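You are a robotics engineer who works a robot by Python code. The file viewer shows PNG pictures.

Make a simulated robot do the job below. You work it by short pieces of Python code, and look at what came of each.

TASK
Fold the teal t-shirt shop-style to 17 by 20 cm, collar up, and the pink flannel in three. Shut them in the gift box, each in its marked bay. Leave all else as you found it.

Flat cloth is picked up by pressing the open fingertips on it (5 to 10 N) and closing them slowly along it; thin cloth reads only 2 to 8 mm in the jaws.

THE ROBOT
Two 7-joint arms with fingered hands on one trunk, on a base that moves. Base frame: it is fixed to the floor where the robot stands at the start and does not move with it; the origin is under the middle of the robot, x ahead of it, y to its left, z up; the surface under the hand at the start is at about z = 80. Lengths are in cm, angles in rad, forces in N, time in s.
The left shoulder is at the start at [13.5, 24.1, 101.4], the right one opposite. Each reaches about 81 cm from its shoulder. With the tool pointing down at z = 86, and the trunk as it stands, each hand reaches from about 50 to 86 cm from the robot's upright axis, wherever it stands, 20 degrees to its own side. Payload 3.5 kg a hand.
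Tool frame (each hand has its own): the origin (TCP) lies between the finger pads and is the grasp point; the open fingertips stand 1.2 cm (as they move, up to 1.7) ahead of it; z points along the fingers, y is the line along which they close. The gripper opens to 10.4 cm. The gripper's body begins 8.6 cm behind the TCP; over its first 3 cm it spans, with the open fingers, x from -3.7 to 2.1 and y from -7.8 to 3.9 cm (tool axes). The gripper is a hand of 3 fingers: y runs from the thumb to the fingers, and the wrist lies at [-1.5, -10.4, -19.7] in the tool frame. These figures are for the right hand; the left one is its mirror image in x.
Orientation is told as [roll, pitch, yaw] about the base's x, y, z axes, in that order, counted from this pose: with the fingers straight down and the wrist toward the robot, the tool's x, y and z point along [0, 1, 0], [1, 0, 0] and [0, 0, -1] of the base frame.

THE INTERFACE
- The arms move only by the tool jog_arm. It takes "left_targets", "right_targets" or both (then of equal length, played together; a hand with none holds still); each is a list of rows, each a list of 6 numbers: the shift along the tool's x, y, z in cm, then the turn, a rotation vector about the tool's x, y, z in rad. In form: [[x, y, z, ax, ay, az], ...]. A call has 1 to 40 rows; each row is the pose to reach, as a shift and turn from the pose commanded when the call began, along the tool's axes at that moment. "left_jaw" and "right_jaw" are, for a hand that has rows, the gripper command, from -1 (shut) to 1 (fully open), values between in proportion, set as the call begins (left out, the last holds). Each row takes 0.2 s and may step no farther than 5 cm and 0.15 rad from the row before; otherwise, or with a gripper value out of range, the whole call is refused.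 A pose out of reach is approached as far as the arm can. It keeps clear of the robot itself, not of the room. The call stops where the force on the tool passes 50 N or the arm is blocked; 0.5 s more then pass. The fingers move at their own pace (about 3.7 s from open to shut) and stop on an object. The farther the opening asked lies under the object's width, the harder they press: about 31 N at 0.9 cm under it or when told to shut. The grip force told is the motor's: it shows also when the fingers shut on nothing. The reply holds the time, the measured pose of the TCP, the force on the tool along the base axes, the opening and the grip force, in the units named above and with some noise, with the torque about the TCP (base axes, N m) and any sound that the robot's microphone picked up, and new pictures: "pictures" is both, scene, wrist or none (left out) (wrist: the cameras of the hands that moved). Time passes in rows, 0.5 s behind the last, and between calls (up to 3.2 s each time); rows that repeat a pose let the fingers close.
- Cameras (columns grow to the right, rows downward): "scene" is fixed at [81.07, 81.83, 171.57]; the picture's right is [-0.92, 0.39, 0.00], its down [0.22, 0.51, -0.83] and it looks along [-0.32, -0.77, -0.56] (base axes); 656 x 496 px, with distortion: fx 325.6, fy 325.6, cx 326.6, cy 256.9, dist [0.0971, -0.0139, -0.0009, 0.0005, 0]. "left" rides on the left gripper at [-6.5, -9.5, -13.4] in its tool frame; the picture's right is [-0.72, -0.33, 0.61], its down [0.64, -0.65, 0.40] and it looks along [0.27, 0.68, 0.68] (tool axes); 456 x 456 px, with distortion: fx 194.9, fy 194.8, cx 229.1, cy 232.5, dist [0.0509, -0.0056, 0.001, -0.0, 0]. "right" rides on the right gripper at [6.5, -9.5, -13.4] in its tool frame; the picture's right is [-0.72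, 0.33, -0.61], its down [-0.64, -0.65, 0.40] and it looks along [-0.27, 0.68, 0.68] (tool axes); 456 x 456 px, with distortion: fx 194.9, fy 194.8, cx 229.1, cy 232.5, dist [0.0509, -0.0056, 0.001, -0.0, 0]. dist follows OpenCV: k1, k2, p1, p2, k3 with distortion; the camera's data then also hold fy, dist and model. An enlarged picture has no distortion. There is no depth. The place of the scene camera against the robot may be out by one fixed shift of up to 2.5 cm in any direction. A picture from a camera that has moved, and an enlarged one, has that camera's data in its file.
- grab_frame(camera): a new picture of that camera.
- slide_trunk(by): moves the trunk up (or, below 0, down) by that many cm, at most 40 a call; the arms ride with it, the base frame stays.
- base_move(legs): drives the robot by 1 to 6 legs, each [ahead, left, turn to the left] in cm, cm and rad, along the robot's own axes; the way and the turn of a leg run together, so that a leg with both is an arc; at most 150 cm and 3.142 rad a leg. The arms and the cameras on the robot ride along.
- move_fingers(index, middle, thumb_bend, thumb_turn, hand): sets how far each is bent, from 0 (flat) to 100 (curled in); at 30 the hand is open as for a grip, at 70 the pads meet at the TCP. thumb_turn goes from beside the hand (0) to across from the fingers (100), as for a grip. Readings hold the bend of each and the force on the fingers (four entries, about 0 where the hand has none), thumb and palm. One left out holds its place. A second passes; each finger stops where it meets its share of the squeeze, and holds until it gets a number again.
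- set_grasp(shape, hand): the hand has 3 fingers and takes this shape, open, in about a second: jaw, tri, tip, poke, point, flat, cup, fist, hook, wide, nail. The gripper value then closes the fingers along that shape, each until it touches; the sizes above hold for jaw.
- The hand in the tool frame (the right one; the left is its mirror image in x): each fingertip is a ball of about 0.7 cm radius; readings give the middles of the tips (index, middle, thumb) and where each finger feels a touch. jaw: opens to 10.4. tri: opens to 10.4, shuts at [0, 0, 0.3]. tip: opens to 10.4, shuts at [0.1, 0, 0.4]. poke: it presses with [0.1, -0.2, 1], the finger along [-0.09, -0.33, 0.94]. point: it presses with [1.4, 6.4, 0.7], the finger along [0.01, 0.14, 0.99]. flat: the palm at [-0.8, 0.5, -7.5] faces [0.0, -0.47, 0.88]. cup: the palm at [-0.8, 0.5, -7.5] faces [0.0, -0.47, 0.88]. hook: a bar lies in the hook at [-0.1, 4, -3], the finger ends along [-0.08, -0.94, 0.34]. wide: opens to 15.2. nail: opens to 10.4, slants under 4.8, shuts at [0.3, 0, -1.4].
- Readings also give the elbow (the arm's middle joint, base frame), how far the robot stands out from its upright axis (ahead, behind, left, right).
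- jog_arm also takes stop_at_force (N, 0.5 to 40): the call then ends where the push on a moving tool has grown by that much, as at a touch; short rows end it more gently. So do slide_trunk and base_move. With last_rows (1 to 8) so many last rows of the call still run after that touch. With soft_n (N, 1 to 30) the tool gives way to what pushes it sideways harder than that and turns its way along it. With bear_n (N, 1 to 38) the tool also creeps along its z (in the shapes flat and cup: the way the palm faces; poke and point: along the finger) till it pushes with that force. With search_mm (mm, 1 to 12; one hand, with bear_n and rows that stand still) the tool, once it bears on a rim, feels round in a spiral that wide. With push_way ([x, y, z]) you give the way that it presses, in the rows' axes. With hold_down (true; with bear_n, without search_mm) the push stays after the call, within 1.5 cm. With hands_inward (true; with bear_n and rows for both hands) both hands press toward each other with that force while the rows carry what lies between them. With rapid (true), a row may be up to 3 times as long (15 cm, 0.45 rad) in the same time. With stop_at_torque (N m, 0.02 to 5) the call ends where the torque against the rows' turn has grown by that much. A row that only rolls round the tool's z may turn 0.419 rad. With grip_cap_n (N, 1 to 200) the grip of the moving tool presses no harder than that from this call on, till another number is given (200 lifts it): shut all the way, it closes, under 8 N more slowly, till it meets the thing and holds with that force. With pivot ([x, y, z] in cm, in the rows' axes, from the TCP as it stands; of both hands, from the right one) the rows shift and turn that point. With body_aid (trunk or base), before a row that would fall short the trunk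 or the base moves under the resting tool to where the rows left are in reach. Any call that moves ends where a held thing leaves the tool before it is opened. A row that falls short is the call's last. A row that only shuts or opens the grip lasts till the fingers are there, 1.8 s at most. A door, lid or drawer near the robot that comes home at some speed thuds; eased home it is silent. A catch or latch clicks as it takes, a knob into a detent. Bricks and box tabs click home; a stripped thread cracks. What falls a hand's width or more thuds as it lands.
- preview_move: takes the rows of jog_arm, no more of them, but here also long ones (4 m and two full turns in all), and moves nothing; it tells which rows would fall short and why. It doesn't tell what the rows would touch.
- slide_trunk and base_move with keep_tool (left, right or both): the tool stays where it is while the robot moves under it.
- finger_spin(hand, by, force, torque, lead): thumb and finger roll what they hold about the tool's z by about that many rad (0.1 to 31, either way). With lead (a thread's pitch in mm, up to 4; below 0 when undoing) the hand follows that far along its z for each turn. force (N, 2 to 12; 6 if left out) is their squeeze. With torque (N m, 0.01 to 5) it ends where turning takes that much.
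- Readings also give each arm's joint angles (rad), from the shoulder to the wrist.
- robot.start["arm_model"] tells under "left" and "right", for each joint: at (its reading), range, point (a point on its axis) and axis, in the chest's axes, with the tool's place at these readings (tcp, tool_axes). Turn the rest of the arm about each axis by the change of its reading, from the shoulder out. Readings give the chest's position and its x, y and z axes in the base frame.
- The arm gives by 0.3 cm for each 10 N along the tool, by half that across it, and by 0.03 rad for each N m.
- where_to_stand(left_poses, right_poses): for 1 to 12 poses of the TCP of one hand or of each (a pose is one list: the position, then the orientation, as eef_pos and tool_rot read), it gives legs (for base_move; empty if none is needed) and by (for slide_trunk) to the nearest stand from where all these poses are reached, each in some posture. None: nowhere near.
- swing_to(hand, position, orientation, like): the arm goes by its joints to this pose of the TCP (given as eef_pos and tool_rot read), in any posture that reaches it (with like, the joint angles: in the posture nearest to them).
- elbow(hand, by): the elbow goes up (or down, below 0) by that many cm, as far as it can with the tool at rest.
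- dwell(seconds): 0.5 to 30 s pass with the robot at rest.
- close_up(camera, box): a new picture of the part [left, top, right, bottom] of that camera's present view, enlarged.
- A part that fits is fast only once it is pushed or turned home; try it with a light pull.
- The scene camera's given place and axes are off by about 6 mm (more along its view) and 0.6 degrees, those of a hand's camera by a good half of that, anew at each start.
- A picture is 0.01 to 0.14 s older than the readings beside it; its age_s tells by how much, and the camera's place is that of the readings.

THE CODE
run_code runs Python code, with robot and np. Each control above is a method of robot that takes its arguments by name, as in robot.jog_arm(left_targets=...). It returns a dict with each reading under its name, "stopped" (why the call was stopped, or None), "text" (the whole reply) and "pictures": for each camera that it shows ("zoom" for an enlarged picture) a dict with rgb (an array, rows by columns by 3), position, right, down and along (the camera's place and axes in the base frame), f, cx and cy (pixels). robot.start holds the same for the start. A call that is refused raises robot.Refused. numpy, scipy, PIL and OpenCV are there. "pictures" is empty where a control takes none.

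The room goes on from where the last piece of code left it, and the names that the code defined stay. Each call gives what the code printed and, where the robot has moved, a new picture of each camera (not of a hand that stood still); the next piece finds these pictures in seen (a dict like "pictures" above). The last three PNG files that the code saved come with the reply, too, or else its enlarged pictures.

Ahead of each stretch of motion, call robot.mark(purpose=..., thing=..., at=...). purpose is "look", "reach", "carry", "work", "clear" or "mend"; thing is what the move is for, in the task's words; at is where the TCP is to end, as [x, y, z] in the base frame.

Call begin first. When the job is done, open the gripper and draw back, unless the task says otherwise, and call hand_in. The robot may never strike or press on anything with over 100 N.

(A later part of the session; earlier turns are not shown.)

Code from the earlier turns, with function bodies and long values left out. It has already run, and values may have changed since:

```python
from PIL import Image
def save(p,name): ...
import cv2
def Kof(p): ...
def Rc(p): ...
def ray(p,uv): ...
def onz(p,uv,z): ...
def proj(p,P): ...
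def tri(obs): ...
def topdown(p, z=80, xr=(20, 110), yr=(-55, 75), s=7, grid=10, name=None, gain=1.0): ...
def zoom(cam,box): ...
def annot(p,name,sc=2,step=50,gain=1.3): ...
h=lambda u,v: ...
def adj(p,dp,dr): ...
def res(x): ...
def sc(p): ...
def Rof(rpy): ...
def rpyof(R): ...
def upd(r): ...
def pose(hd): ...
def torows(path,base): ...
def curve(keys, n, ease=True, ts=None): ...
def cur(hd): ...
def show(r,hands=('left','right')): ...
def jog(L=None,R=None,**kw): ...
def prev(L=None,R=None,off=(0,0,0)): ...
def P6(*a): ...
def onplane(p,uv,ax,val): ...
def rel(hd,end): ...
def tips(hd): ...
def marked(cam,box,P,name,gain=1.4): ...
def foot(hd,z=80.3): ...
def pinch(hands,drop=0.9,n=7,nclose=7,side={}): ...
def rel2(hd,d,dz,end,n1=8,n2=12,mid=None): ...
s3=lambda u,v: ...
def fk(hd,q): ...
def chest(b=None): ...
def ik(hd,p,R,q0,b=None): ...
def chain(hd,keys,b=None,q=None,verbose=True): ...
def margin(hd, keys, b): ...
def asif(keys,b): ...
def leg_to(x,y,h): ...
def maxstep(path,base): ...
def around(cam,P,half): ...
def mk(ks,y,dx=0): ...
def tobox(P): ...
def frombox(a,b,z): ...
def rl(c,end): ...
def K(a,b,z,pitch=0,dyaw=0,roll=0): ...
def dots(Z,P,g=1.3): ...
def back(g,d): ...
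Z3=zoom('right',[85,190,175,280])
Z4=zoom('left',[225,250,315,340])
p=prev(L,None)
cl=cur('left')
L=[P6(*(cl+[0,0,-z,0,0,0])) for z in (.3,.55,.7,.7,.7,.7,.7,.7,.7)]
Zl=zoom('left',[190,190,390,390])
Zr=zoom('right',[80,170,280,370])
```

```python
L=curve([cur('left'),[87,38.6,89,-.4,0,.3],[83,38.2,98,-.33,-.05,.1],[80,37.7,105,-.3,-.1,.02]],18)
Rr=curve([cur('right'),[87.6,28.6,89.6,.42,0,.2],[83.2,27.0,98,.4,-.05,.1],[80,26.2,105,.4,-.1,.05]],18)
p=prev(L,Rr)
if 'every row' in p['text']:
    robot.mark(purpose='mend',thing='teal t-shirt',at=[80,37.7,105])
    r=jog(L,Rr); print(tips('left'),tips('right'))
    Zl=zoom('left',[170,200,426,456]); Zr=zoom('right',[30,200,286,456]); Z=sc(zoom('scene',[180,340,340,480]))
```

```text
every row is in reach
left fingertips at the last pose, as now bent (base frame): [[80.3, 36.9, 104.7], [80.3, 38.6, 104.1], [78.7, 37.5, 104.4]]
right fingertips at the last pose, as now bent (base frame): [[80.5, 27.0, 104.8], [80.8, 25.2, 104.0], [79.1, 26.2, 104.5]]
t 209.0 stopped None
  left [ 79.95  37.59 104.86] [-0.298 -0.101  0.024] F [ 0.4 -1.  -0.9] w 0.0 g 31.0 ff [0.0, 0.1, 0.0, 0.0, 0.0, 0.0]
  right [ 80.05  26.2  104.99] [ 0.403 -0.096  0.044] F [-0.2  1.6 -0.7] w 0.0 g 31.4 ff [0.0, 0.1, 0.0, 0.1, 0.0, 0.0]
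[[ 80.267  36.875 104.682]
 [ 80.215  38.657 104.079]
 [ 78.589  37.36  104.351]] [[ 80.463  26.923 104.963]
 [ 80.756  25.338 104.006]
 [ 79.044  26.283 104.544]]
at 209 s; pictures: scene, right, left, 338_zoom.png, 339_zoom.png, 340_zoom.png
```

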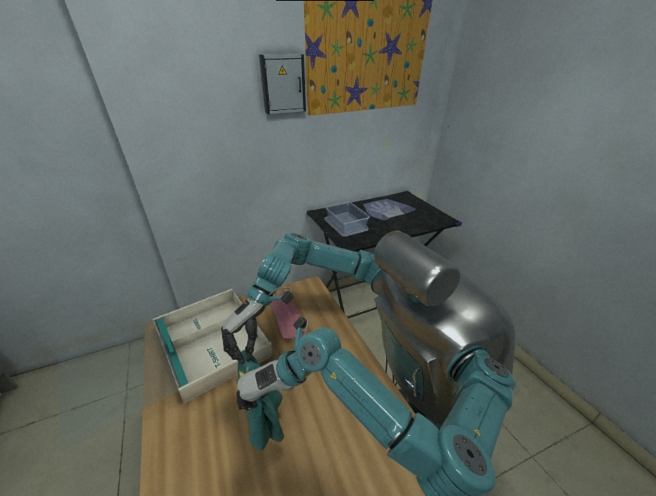

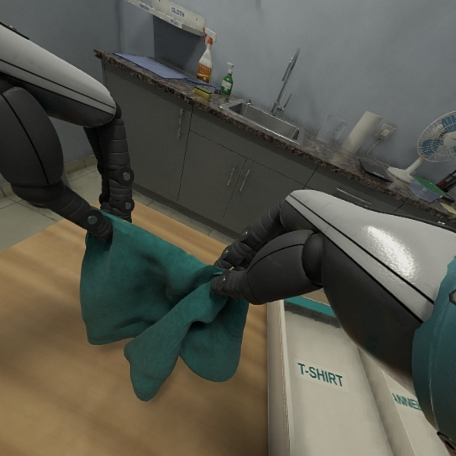

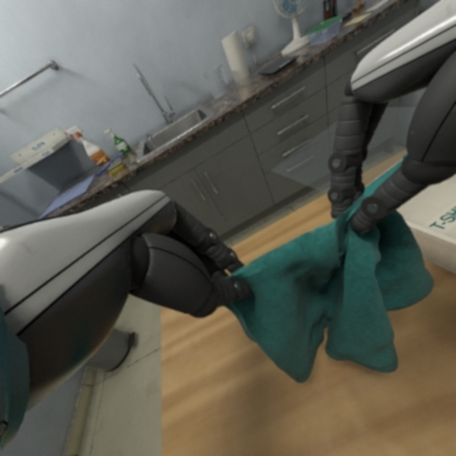

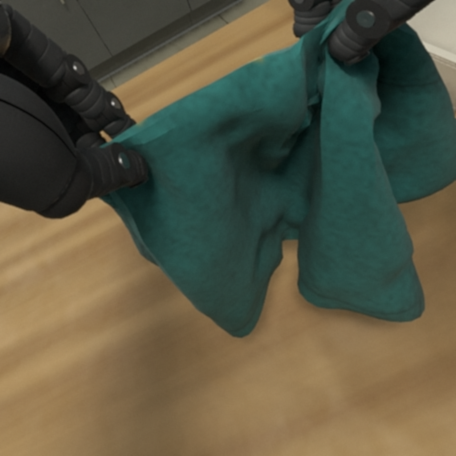

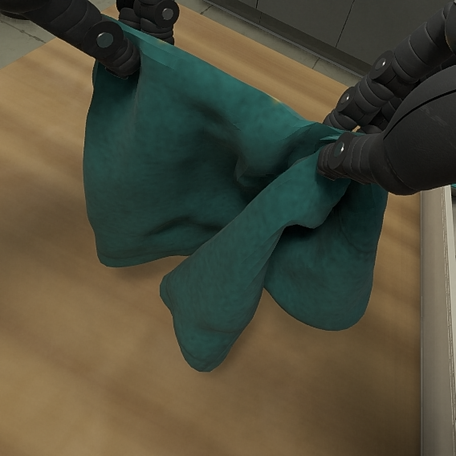

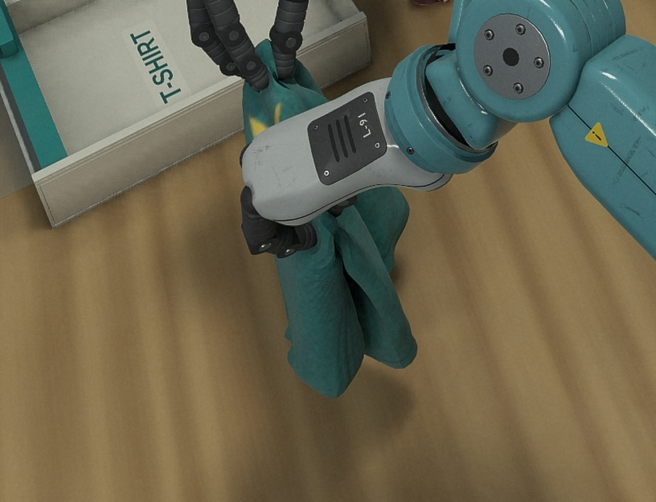

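```python
Sl,Sr=seen['left'],seen['right']
for n,obs in dict(hemR=[(Zl,(418,317)),(Zr,(205,370))],pleat=[(Zl,(300,295)),(Zr,(163,288))],hemL=[(Zl,(243,335)),(Zr,(102,265))],shR=[(Sl,(430,288)),(Zr,(350,325))],hemmid=[(Zl,(290,240)),(Zr,(185,255))]).items():
    X,e=tri(obs); print(n,X,np.round(e,2))
Z3=zoom('left',[300,150,440,290]); Z4=zoom('right',[150,240,280,370]); Z5=zoom('scene',[225,335,295,455])
Image.fromarray(np.clip(np.hstack([Z3['rgb']*1.6,Z4['rgb']*2.0]),0,255).astype(np.uint8)).save('m.png'); Image.fromarray(np.clip(Z5['rgb']*1.7,0,255).astype(np.uint8)).save('z.png')
```

```text
hemR [71.821 27.101 84.807] [0.41 0.41]
pleat [75.043 32.837 84.442] [0.02 0.02]
hemL [74.533 37.991 83.535] [0.06 0.06]
shR [77.218 19.492 89.516] [0.3 0.3]
hemmid [76.509 31.858 90.328] [0.33 0.33]
at 211 s; pictures: m.png, z.png
```

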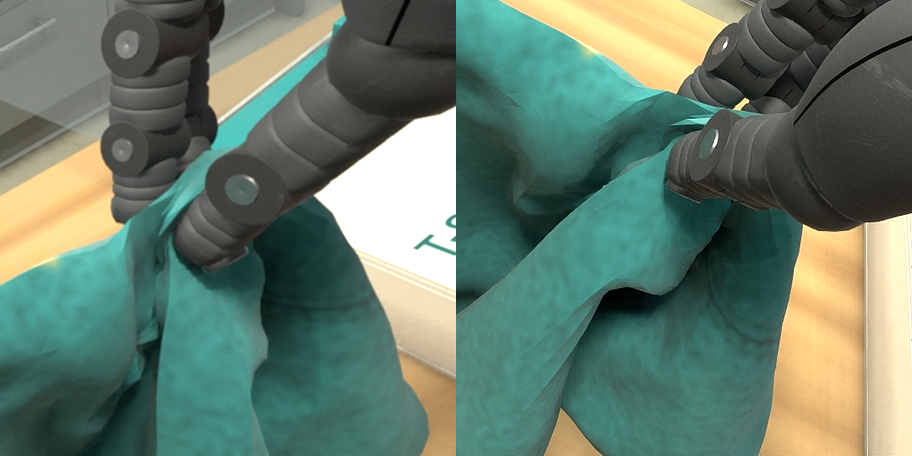

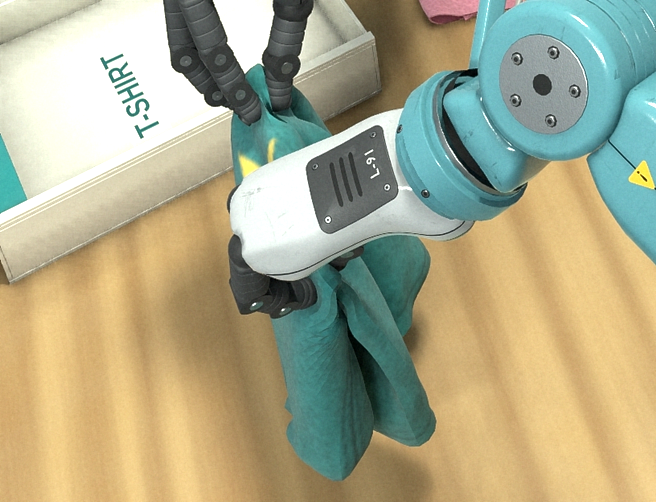

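```python
def two(ks,yc,hw=5.72,rl=-.3,rr=.4):
    return [[x,yc+hw,z,rl,p,.02] for x,z,p in ks],[[x,yc-hw,z,rr,p,.04] for x,z,p in ks]
kl,kr=two([(90,105.5,-.35),(97,103.5,-.5)],33)
L=curve([cur('left')]+kl,12); Rr=curve([cur('right')]+kr,12)
kl2,kr2=two([(97,103.5,-.5),(94.5,101.3,-.5),(86,99,-.45),(75,91,-.3),(66,82.9,-.05)],33)
L+=curve(kl2,28); Rr+=curve(kr2,28)
p=prev(L,Rr)
if 'every row' in p['text']:
    robot.mark(purpose='mend',thing='teal t-shirt',at=[66,38.7,82.9])
    r=jog(L,Rr)
    Zl=zoom('left',[190,120,440,370]); Zr=zoom('right',[20,120,270,370]); Z=sc(zoom('scene',[200,370,340,490]))
```

```text
every row is in reach
left fingertips at the last pose, as now bent (base frame): [[66.3, 38.0, 82.7], [66.3, 39.7, 82.1], [64.7, 38.5, 82.5]]
right fingertips at the last pose, as now bent (base frame): [[66.5, 28.0, 82.8], [66.7, 26.4, 81.9], [65.1, 27.3, 82.4]]
t 219.4 stopped None
  left [66.09 38.67 82.93] [-0.302 -0.051  0.021] F [ 0.3 -0.7  0.9] w 0.0 g 31.3 ff [0.1, 0.0, 0.0, 0.1, 0.0, 0.1]
  right [66.09 27.29 82.94] [ 0.4   -0.058  0.038] F [0.  1.5 1.4] w 0.0 g 31.1 ff [0.0, 0.1, 0.0, 0.0, 0.1, 0.0]
at 219 s; pictures: scene, right, left, 347_zoom.png, 348_zoom.png, 349_zoom.png
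```

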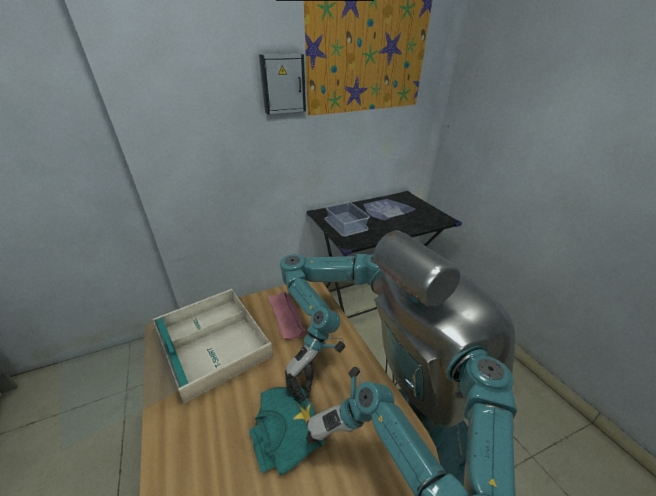

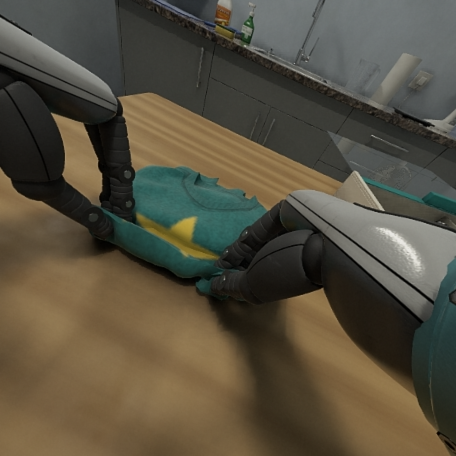

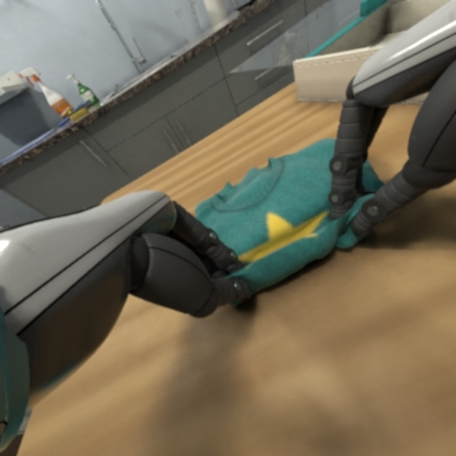

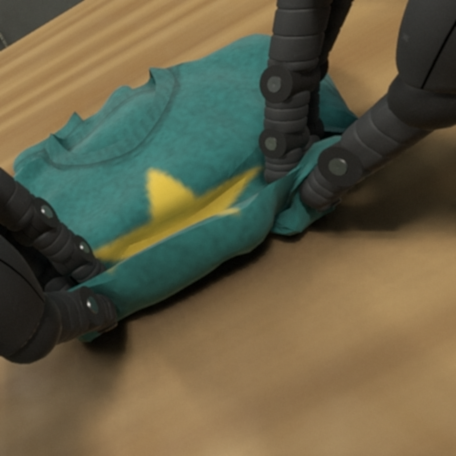

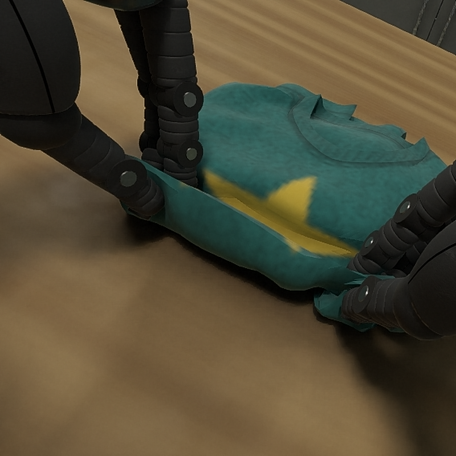

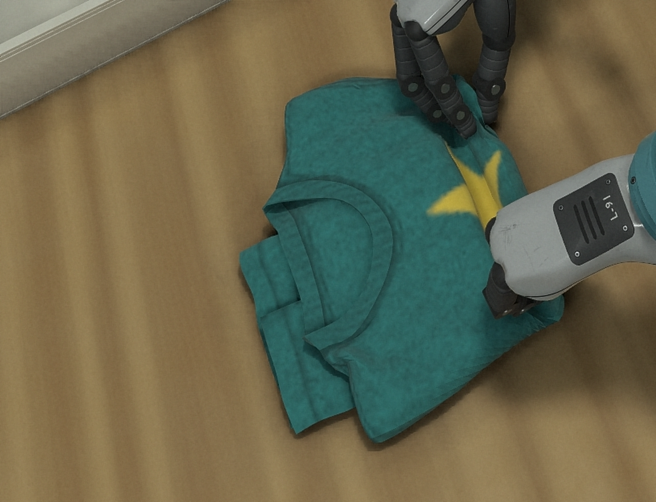

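```python
cl,cr=cur('left'),cur('right')
def rl(c,end):
    k=c+[-.3,0,.3,0,0,0]
    return curve([c,k],4,ease=False)+curve([k,k+[-.3,0,3.5,0,0,0],end],10)
L=rl(cl,[70,47,96,0,0,-.2]); Rr=rl(cr,[70,17,96,0,0,.2])
p=prev(L,Rr)
if 'every row' in p['text']:
    robot.mark(purpose='mend',thing='teal t-shirt',at=[70,47,96])
    r=jog(L,Rr,left_jaw=-.4,right_jaw=-.4)
    Zl=zoom('left',[230,130,456,356]); Zr=zoom('right',[0,130,226,356]); Z=sc(zoom('scene',[220,375,350,485]))
    a=topdown(Z,z=81.5,xr=(60,90),yr=(16,48),s=16,grid=5,gain=1.5)
    b=topdown(Zr,z=81.5,xr=(60,90),yr=(16,48),s=16,grid=5,gain=1.5)
    c=topdown(Zl,z=81.5,xr=(60,90),yr=(16,48),s=16,grid=5,gain=1.2)
    Image.fromarray(np.hstack([a,b,c])).save('td.png'); Image.fromarray(np.clip(Z['rgb']*1.5,0,255).astype(np.uint8)).save('z.png')
    Image.fromarray(np.clip(cv2.resize(np.hstack([Zl['rgb']*1.3,Zr['rgb']*1.6]),None,fx=1.5,fy=1.5,interpolation=cv2.INTER_CUBIC),0,255).astype(np.uint8)).save('m.png')
```

```text
every row is in reach
left fingertips at the last pose, as now bent (base frame): [[70.1, 46.4, 95.6], [70.4, 48.2, 95.5], [68.6, 47.2, 95.7]]
right fingertips at the last pose, as now bent (base frame): [[70.4, 17.7, 95.5], [70.9, 15.9, 95.3], [69.1, 16.7, 95.5]]
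t 222.6 stopped None
  left [69.98 47.07 95.98] [-0.002  0.004 -0.201] F [ 0.  -0.6 -0.2] w 3.15 g 0.1 ff [0.0, 0.1, 0.0, 0.0, 0.0, 0.0]
  right [70.04 16.97 95.89] [0.003 0.009 0.201] F [0.2 0.  0. ] w 3.15 g 0.1 ff [0.0, 0.0, 0.0, 0.0, 0.0, 0.1]
at 223 s; pictures: scene, right, left, td.png, z.png, m.png
```

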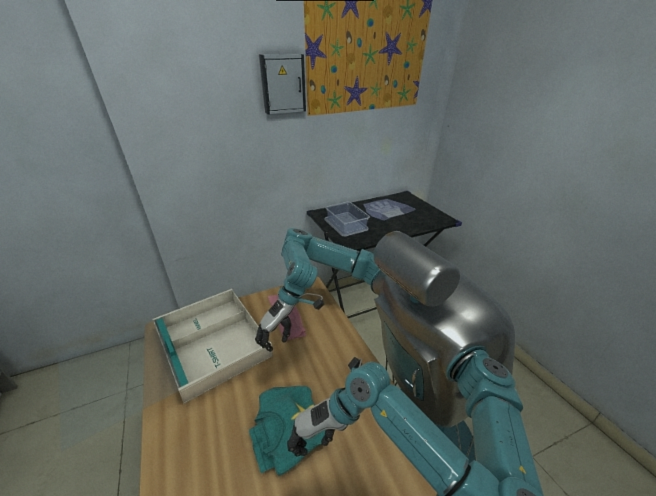

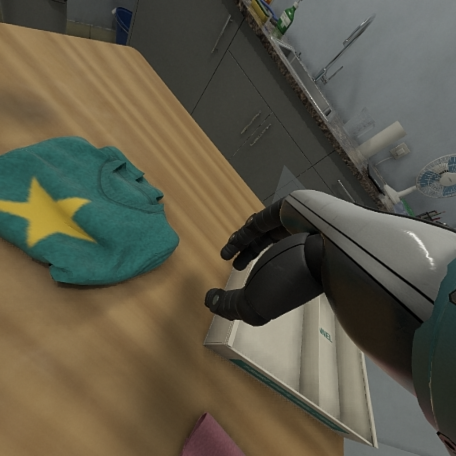

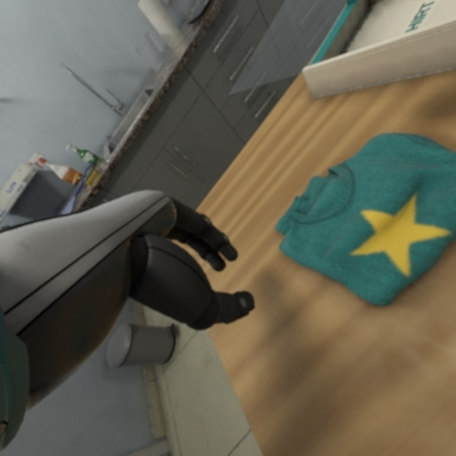

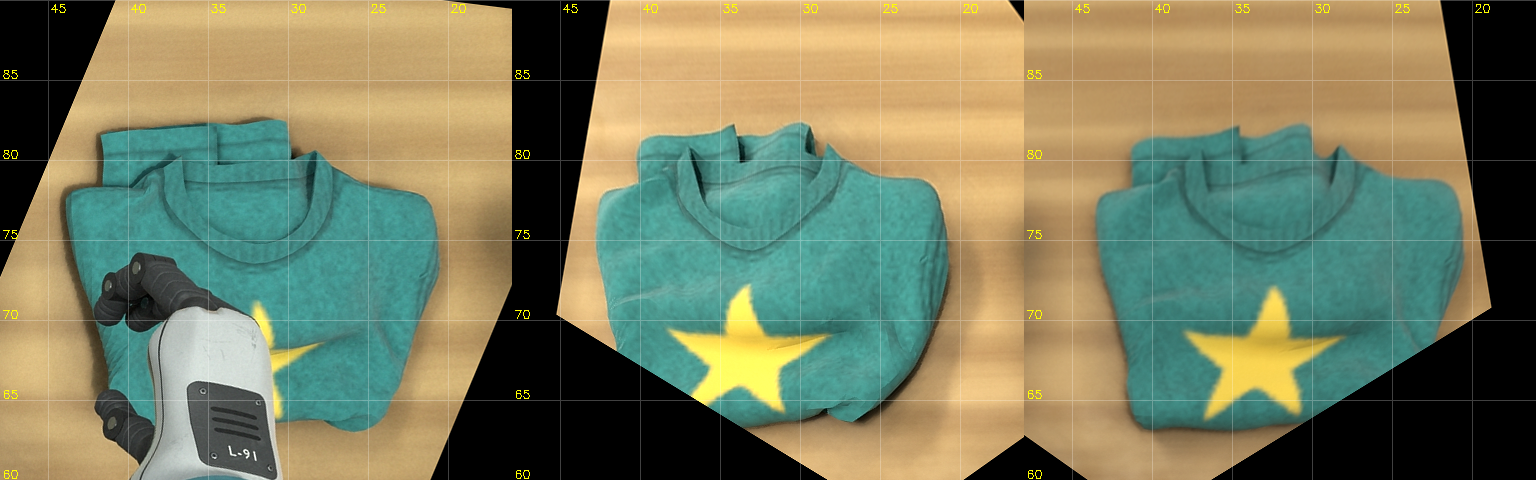

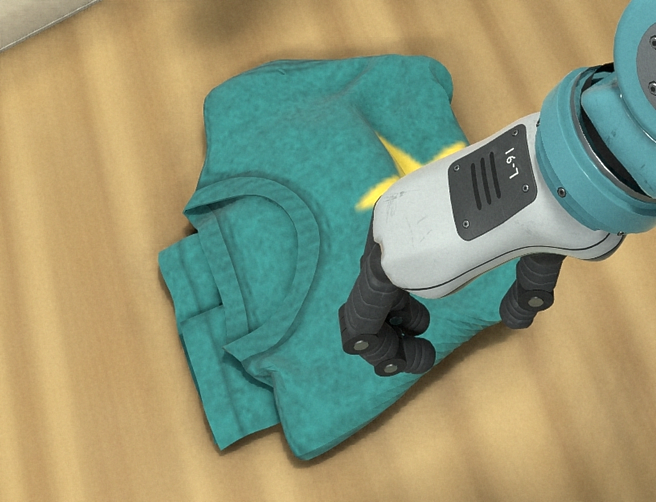

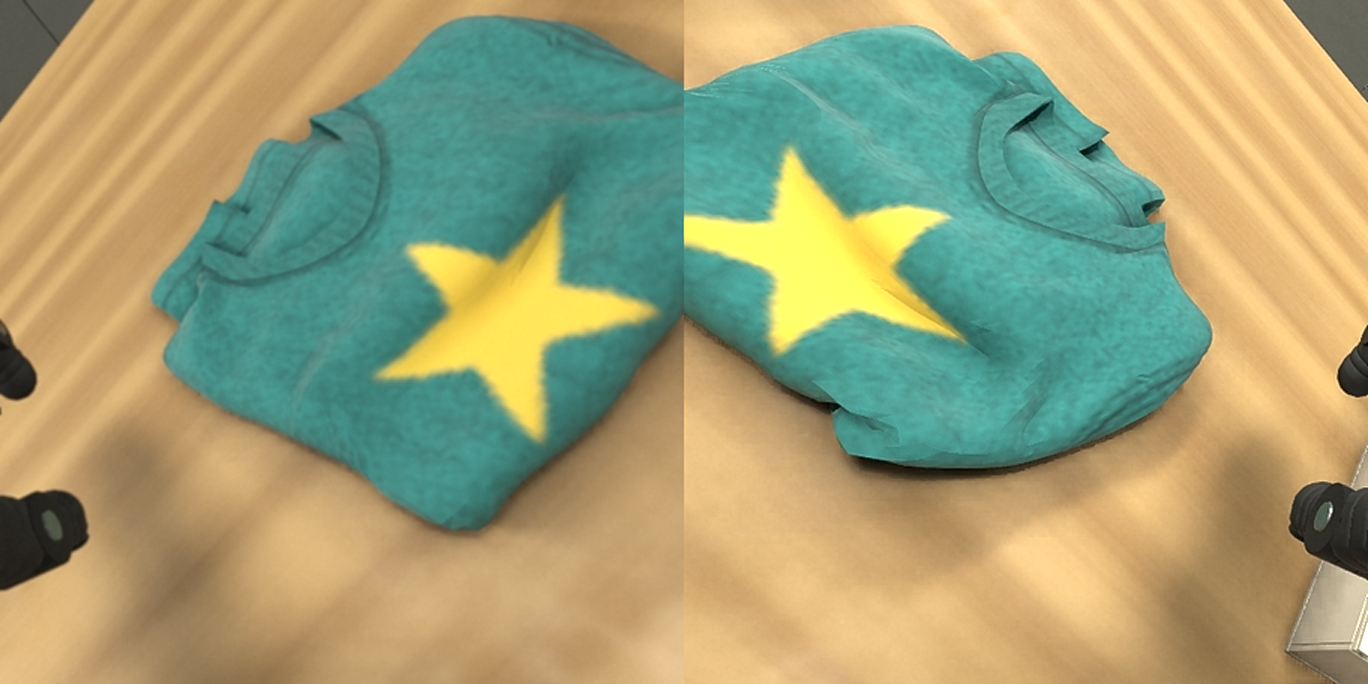

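```python
robot.mark(purpose='mend',thing='teal t-shirt',at=[59,51,96])
r=upd(robot.base_move(legs=[leg_to(4.5,32.3,0)])); show(r); print(r['robot x, y, heading'])
Zl=zoom('left',[240,100,440,300]); Zr=zoom('right',[10,100,210,300]); Z=sc(zoom('scene',[235,378,345,482]))
Image.fromarray(np.clip(cv2.resize(np.hstack([Zl['rgb']*1.3,Zr['rgb']*1.6]),None,fx=1.5,fy=1.5,interpolation=cv2.INTER_CUBIC),0,255).astype(np.uint8)).save('m.png')
Image.fromarray(np.clip(Z['rgb']*1.5,0,255).astype(np.uint8)).save('z.png')
```

```text
t 224.1 stopped None
  left [59.26 50.48 96.02] [-0.002  0.002 -0.211] F [ 0.   0.5 -0.1] w 3.15 g 0.2 ff [0.0, 0.1, 0.0, 0.1, 0.0, 0.1]
  right [58.92 20.42 95.98] [0.004 0.007 0.187] F [ 0.6 -0.3  0. ] w 3.15 g 0.0 ff [0.0, 0.0, 0.0, 0.1, 0.0, 0.0]
[4.16, 32.09, 0.001]
at 224 s; pictures: scene, right, left, m.png, z.png
```

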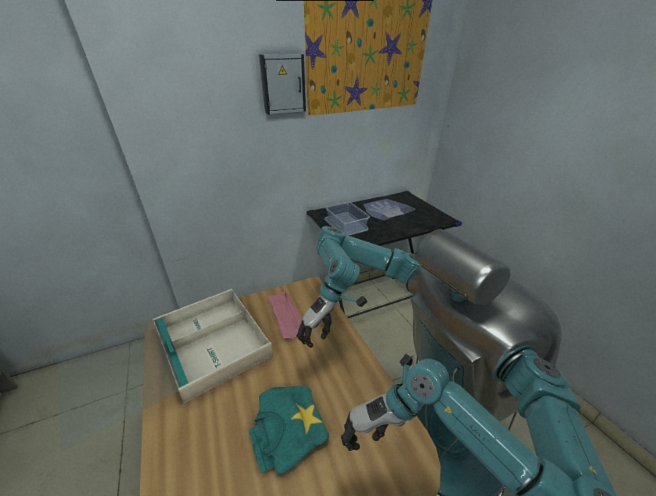

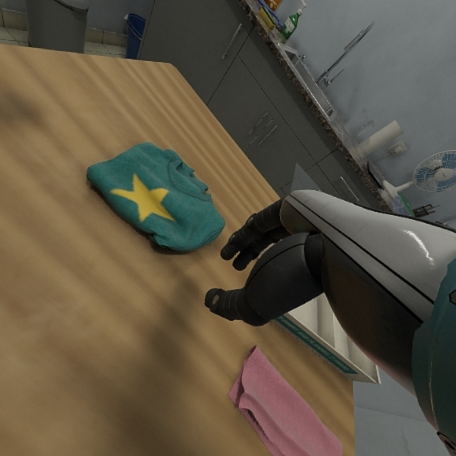

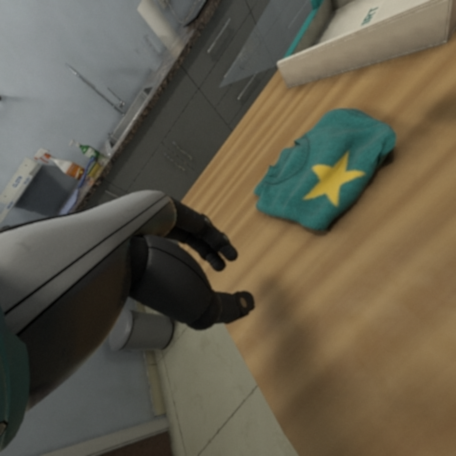

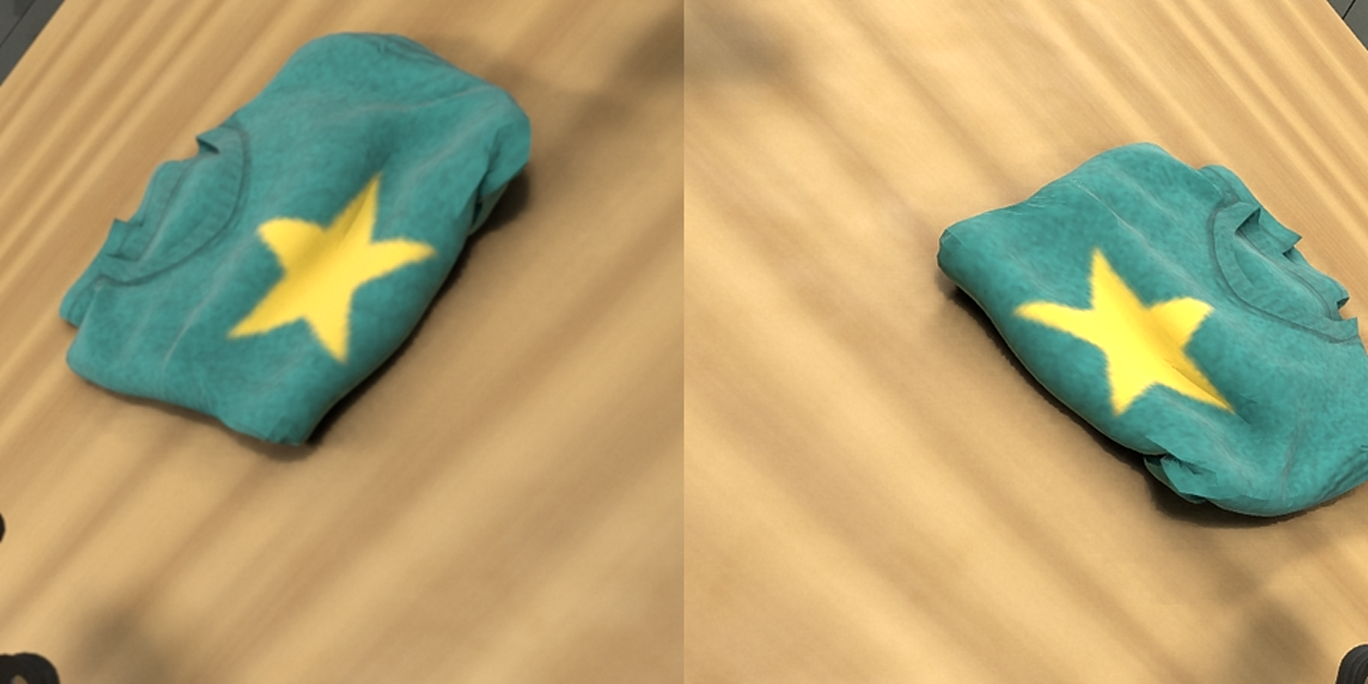

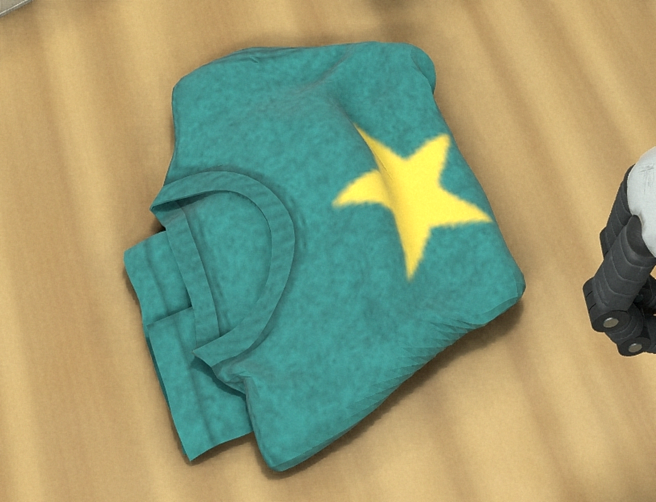

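```python
a=lambda u,v:((u+.5)/1.5-.5,(v+.5)/1.5-.5); b=lambda u,v:((u+.5)/1.5-.5-456,(v+.5)/1.5-.5)
for n,obs in dict(shL=[(Z,(272,468)),(Zl,a(68,360)),(Zr,b(1152,146))],shR=[(Z,(175,88)),(Zl,a(322,40))],neckL=[(Z,(192,353)),(Zl,a(115,220)),(Zr,b(1257,205))],neckR=[(Z,(151,208)),(Zl,a(197,137)),(Zr,b(1355,317))],
                  starT=[(Z,(333,204)),(Zl,a(259,229)),(Zr,b(1212,308))],starR=[(Z,(355,124)),(Zl,a(379,174)),(Zr,b(1232,408))],hemL=[(Z,(192,461)),(Zl,a(60,314))],creaseL=[(Z,(524,287)),(Zl,a(297,441)),(Zr,b(941,245))]).items():
    X,e=tri(obs); print(n,X,np.round(e,2))
topdown(Z,z=81.5,xr=(60,86),yr=(17,47),s=24,grid=2,gain=1.5,name='td.png');
```

```text
shL [78.107 43.029 80.655] [0.27 0.11 0.32]
shR [77.584 21.662 81.973] [0.19 0.19]
neckL [80.118 36.319 82.548] [0.89 1.19 0.37]
neckR [80.613 28.339 81.873] [0.19 0.06 0.2 ]
starT [71.483 32.721 82.919] [0.17 0.18 0.24]
starR [68.773 28.216 82.243] [0.16 0.11 0.21]
hemL [81.475 41.177 80.5  ] [0.12 0.12]
creaseL [63.4   40.379 81.909] [0.15 0.23 0.36]
at 224 s; pictures: td.png
```

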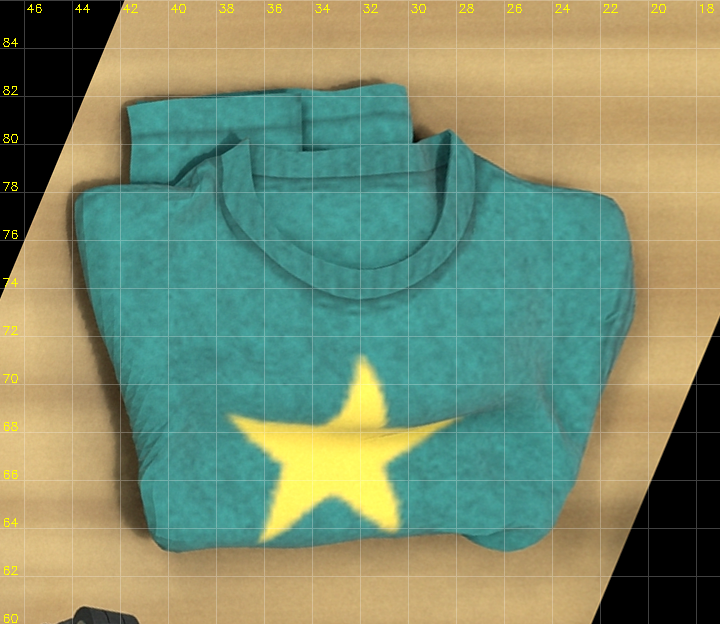

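```python
gl=[77.2,42.2,82.4,0,.08,.1]; gr=[76.8,22.7,82.6,0,.1,0]
L=curve([cur('left'),[75.5,43,88,0,.05,.05],gl],13)
Rr=curve([cur('right'),[75.2,22.5,88,0,.08,.02],gr],13)
p=prev(L,Rr)
if 'every row' in p['text']:
    robot.mark(purpose='mend',thing='teal t-shirt',at=gl[:3])
    r=jog(L,Rr,left_jaw=-.52,right_jaw=-.52); print(r['left_ft_torque'],r['right_ft_torque'])
    rows=[[0,0,z,0,0,0] for z in (.4,.7,.8,.8,.8)]
    r=upd(robot.jog_arm(left_targets=rows,right_targets=rows,bear_n=5)); show(r); print(r['left_ft_torque'],r['right_ft_torque']); print(tips('left'),tips('right'))
    Zl=zoom('left',[190,200,350,360]); Zr=zoom('right',[120,200,280,360]); Z=sc(zoom('scene',[235,378,345,482]))
```

```text
every row is in reach
left fingertips at the last pose, as now bent (base frame): [[79.5, 41.8, 81.8], [79.4, 43.5, 81.8], [74.8, 41.9, 82.3]]
right fingertips at the last pose, as now bent (base frame): [[79.1, 23.3, 81.9], [79.1, 21.6, 82.0], [74.5, 22.7, 82.5]]
t 227.3 stopped None
  left [77.18 42.22 82.37] [0.002 0.077 0.098] F [ 0.1  0.3 -0.1] w 2.38 g 0.0 ff [0.0, 0.0, 0.0, 0.1, 0.0, 0.1]
  right [76.78 22.68 82.52] [0.002 0.101 0.   ] F [0.2 0.  0.1] w 2.27 g 0.0 ff [0.1, 0.1, 0.0, 0.0, 0.0, 0.0]
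[-0.05, 0.01, 0.0] [0.02, 0.02, 0.0]
t 228.7 stopped None
  left [77.1  42.18 81.34] [-0.002  0.072  0.098] F [1.1 1.2 6.6] w 2.42 g 0.0 ff [3.1, 0.0, 0.0, 0.0, 0.0, 0.1]
  right [76.67 22.65 81.43] [ 0.003  0.098 -0.002] F [ 0.5 -0.9  4.7] w 2.48 g 0.1 ff [3.4, 0.0, 0.1, 0.1, 0.0, 0.1]
[-0.04, 0.06, 0.04] [0.01, 0.01, -0.04]
[[78.977 41.741 80.789]
 [78.932 43.434 80.796]
 [75.045 41.997 81.088]] [[78.549 23.288 80.805]
 [78.528 21.558 80.832]
 [74.652 22.685 81.347]]
at 229 s; pictures: scene, right, left, 365_zoom.png, 366_zoom.png, 367_zoom.png
```

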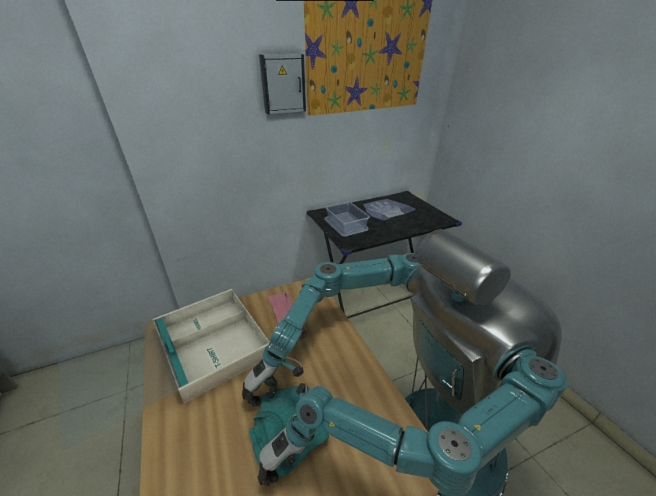

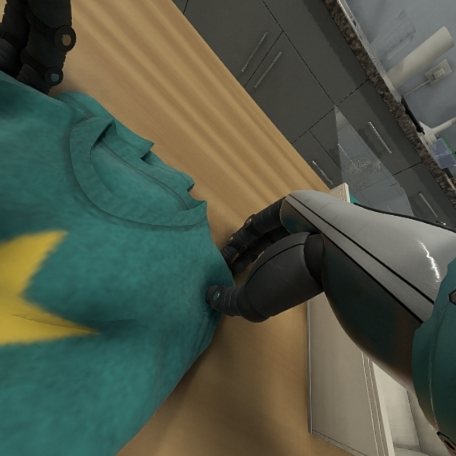

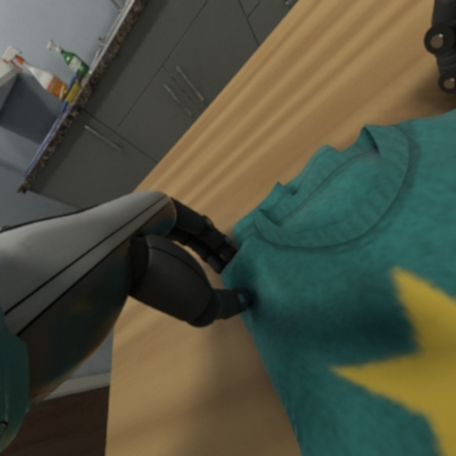

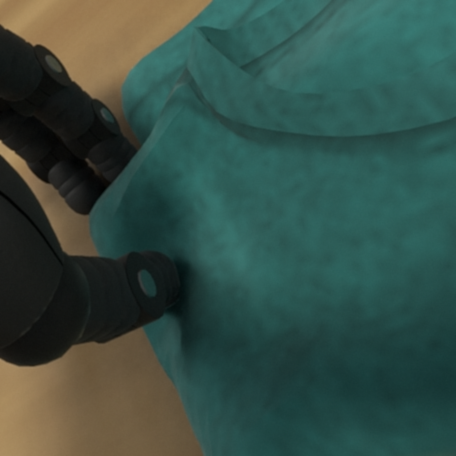

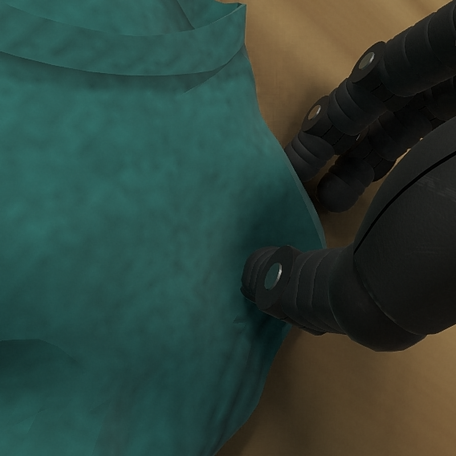

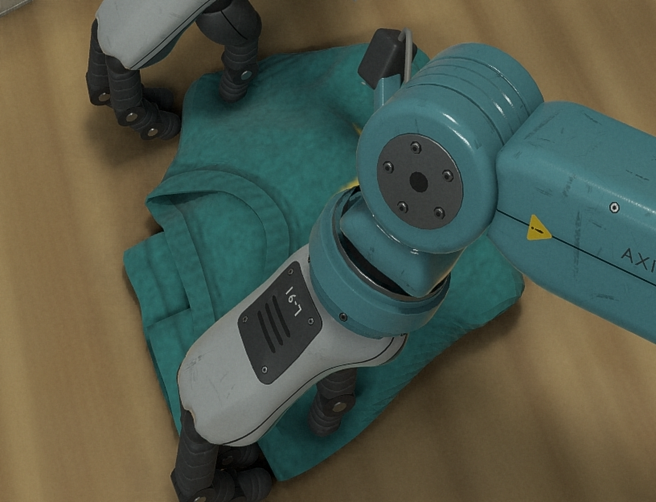

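```python
robot.mark(purpose='mend',thing='teal t-shirt',at=[66,42,93])
rows=[[0]*6]*6
r=upd(robot.jog_arm(left_targets=rows,right_targets=rows,bear_n=5,left_jaw=-1,right_jaw=-1)); show(r)
L=curve([cur('left'),[75.8,42.2,85.5,0,.05,.08],[71,42.2,90.5,0,0,.03],[65,42.2,92.3,0,0,0]],13)
Rr=curve([cur('right'),[75.4,22.65,85.5,0,.05,0],[70.8,22.6,90.5,0,0,0],[64.8,22.6,92.3,0,0,0]],13)
r=jog(L,Rr)
Z=sc(zoom('scene',[230,350,370,490]))
```

```text
t 232.4 stopped None
  left [77.   42.14 81.36] [0.    0.077 0.098] F [-0.9  0.6  5.6] w 0.0 g 30.8 ff [0.0, 0.1, 0.0, 0.1, 0.0, 0.1]
  right [76.61 22.7  81.43] [ 0.003  0.101 -0.002] F [ 0. -1.  4.] w 0.0 g 31.2 ff [0.0, 0.1, 0.1, 0.0, 0.0, 0.0]
t 235.6 stopped None
  left [65.12 42.23 91.95] [0.004 0.005 0.002] F [ 0.7 -0.1 -0.4] w 0.0 g 31.2 ff [0.0, 0.0, 0.0, 0.0, 0.0, 0.0]
  right [64.8  22.54 92.07] [-0.003  0.004 -0.002] F [ 0.7  0.  -0.2] w 0.0 g 31.1 ff [0.1, 0.0, 0.0, 0.0, 0.0, 0.1]
at 236 s; pictures: scene, right, left, 371_zoom.png
```

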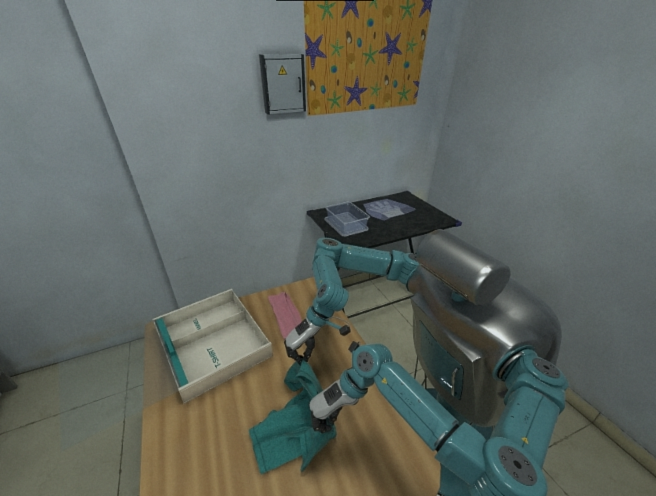

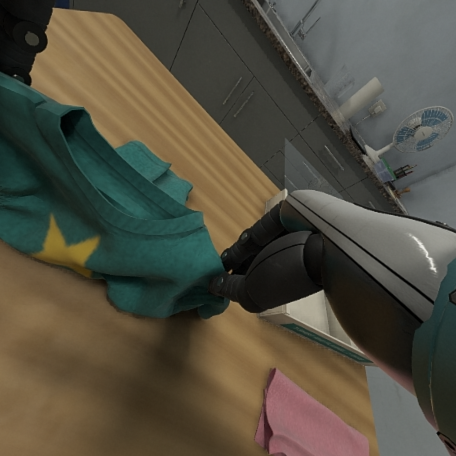

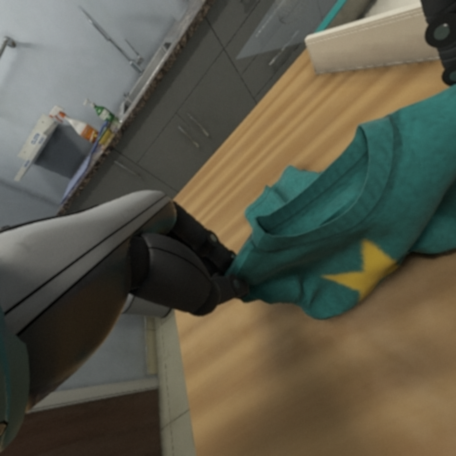

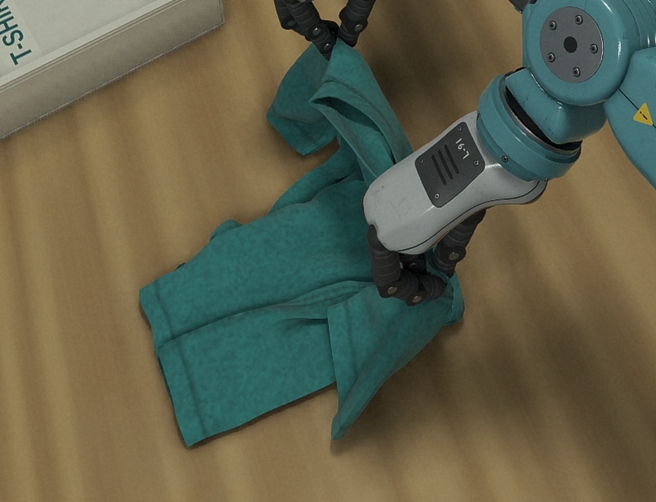

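```python
L=curve([cur('left'),[58,42.3,90,0,0,0],[51.5,42.4,85.5,0,0,0],[48,42.4,83,0,0,0]],14)
Rr=curve([cur('right'),[57.8,22.5,90,0,0,0],[51.3,22.4,85.5,0,0,0],[47.8,22.4,83,0,0,0]],14)
p=prev(L,Rr)
if 'every row' in p['text']:
    robot.mark(purpose='mend',thing='teal t-shirt',at=[48,42.4,83])
    r=jog(L,Rr)
    Z=sc(zoom('scene',[235,350,395,490]))
    topdown(Z,z=81,xr=(42,88),yr=(10,56),s=16,grid=5,gain=1.5,name='td.png'); save(Z,'z.png')
```

```text
left hand would fall short: row 14 (row 14: joint 4 at its end (1 is at the shoulder); short by 0.7 cm and 0.0 rad; the last pose is in reach with the trunk moved by 5.0 cm; with body_aid the robot looks for a place from which the rows are in reach)
left fingertips at the last pose, as now bent (base frame): [[48.2, 41.7, 82.6], [47.9, 43.4, 82.7], [46.9, 42.4, 82.7]]
right fingertips at the last pose, as now bent (base frame): [[48.0, 23.0, 82.5], [47.5, 21.4, 82.6], [46.6, 22.6, 82.6]]
at 236 s; pictures: scene
```

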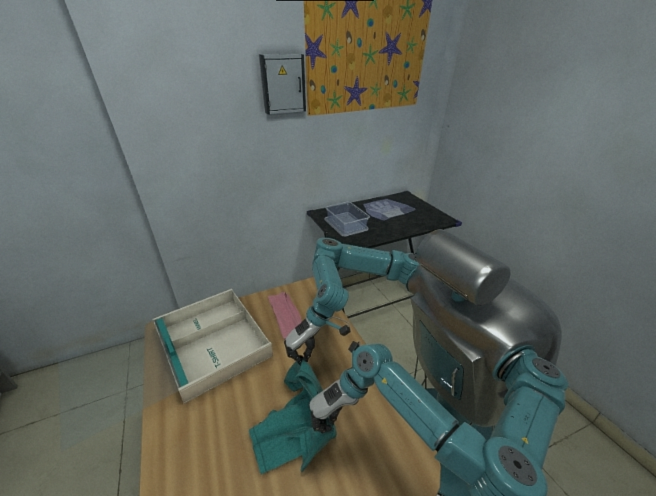

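```python
L=curve([cur('left'),[58,42.3,90,0,0.02,0],[51.5,42.4,85.5,0,.1,0],[48,42.4,83,0,.15,0]],14)
Rr=curve([cur('right'),[57.8,22.5,90,0,0.02,0],[51.3,22.4,85.5,0,.1,0],[47.8,22.4,83,0,.15,0]],14)
p=prev(L,Rr)
if 'every row' in p['text']:
    robot.mark(purpose='mend',thing='teal t-shirt',at=[48,42.4,83])
    r=jog(L,Rr)
    Z=sc(zoom('scene',[235,350,395,490]))
    topdown(Z,z=81,xr=(42,88),yr=(10,56),s=16,grid=5,gain=1.5,name='td.png'); save(Z,'z.png')
```

```text
every row is in reach
left fingertips at the last pose, as now bent (base frame): [[48.1, 41.7, 82.6], [47.8, 43.4, 82.7], [46.8, 42.4, 82.9]]
right fingertips at the last pose, as now bent (base frame): [[48.0, 23.0, 82.5], [47.5, 21.4, 82.7], [46.6, 22.6, 82.8]]
t 239.2 stopped None
  left [47.99 42.35 82.99] [-0.007  0.15   0.   ] F [0.7 0.4 0.1] w 0.0 g 30.6 ff [0.0, 0.0, 0.0, 0.0, 0.1, 0.0]
  right [47.85 22.34 82.9 ] [0.004 0.147 0.005] F [ 1.3  0.3 -0.3] w 0.0 g 31.0 ff [0.0, 0.0, 0.1, 0.0, 0.1, 0.0]
at 239 s; pictures: scene, right, left, td.png, z.png
```

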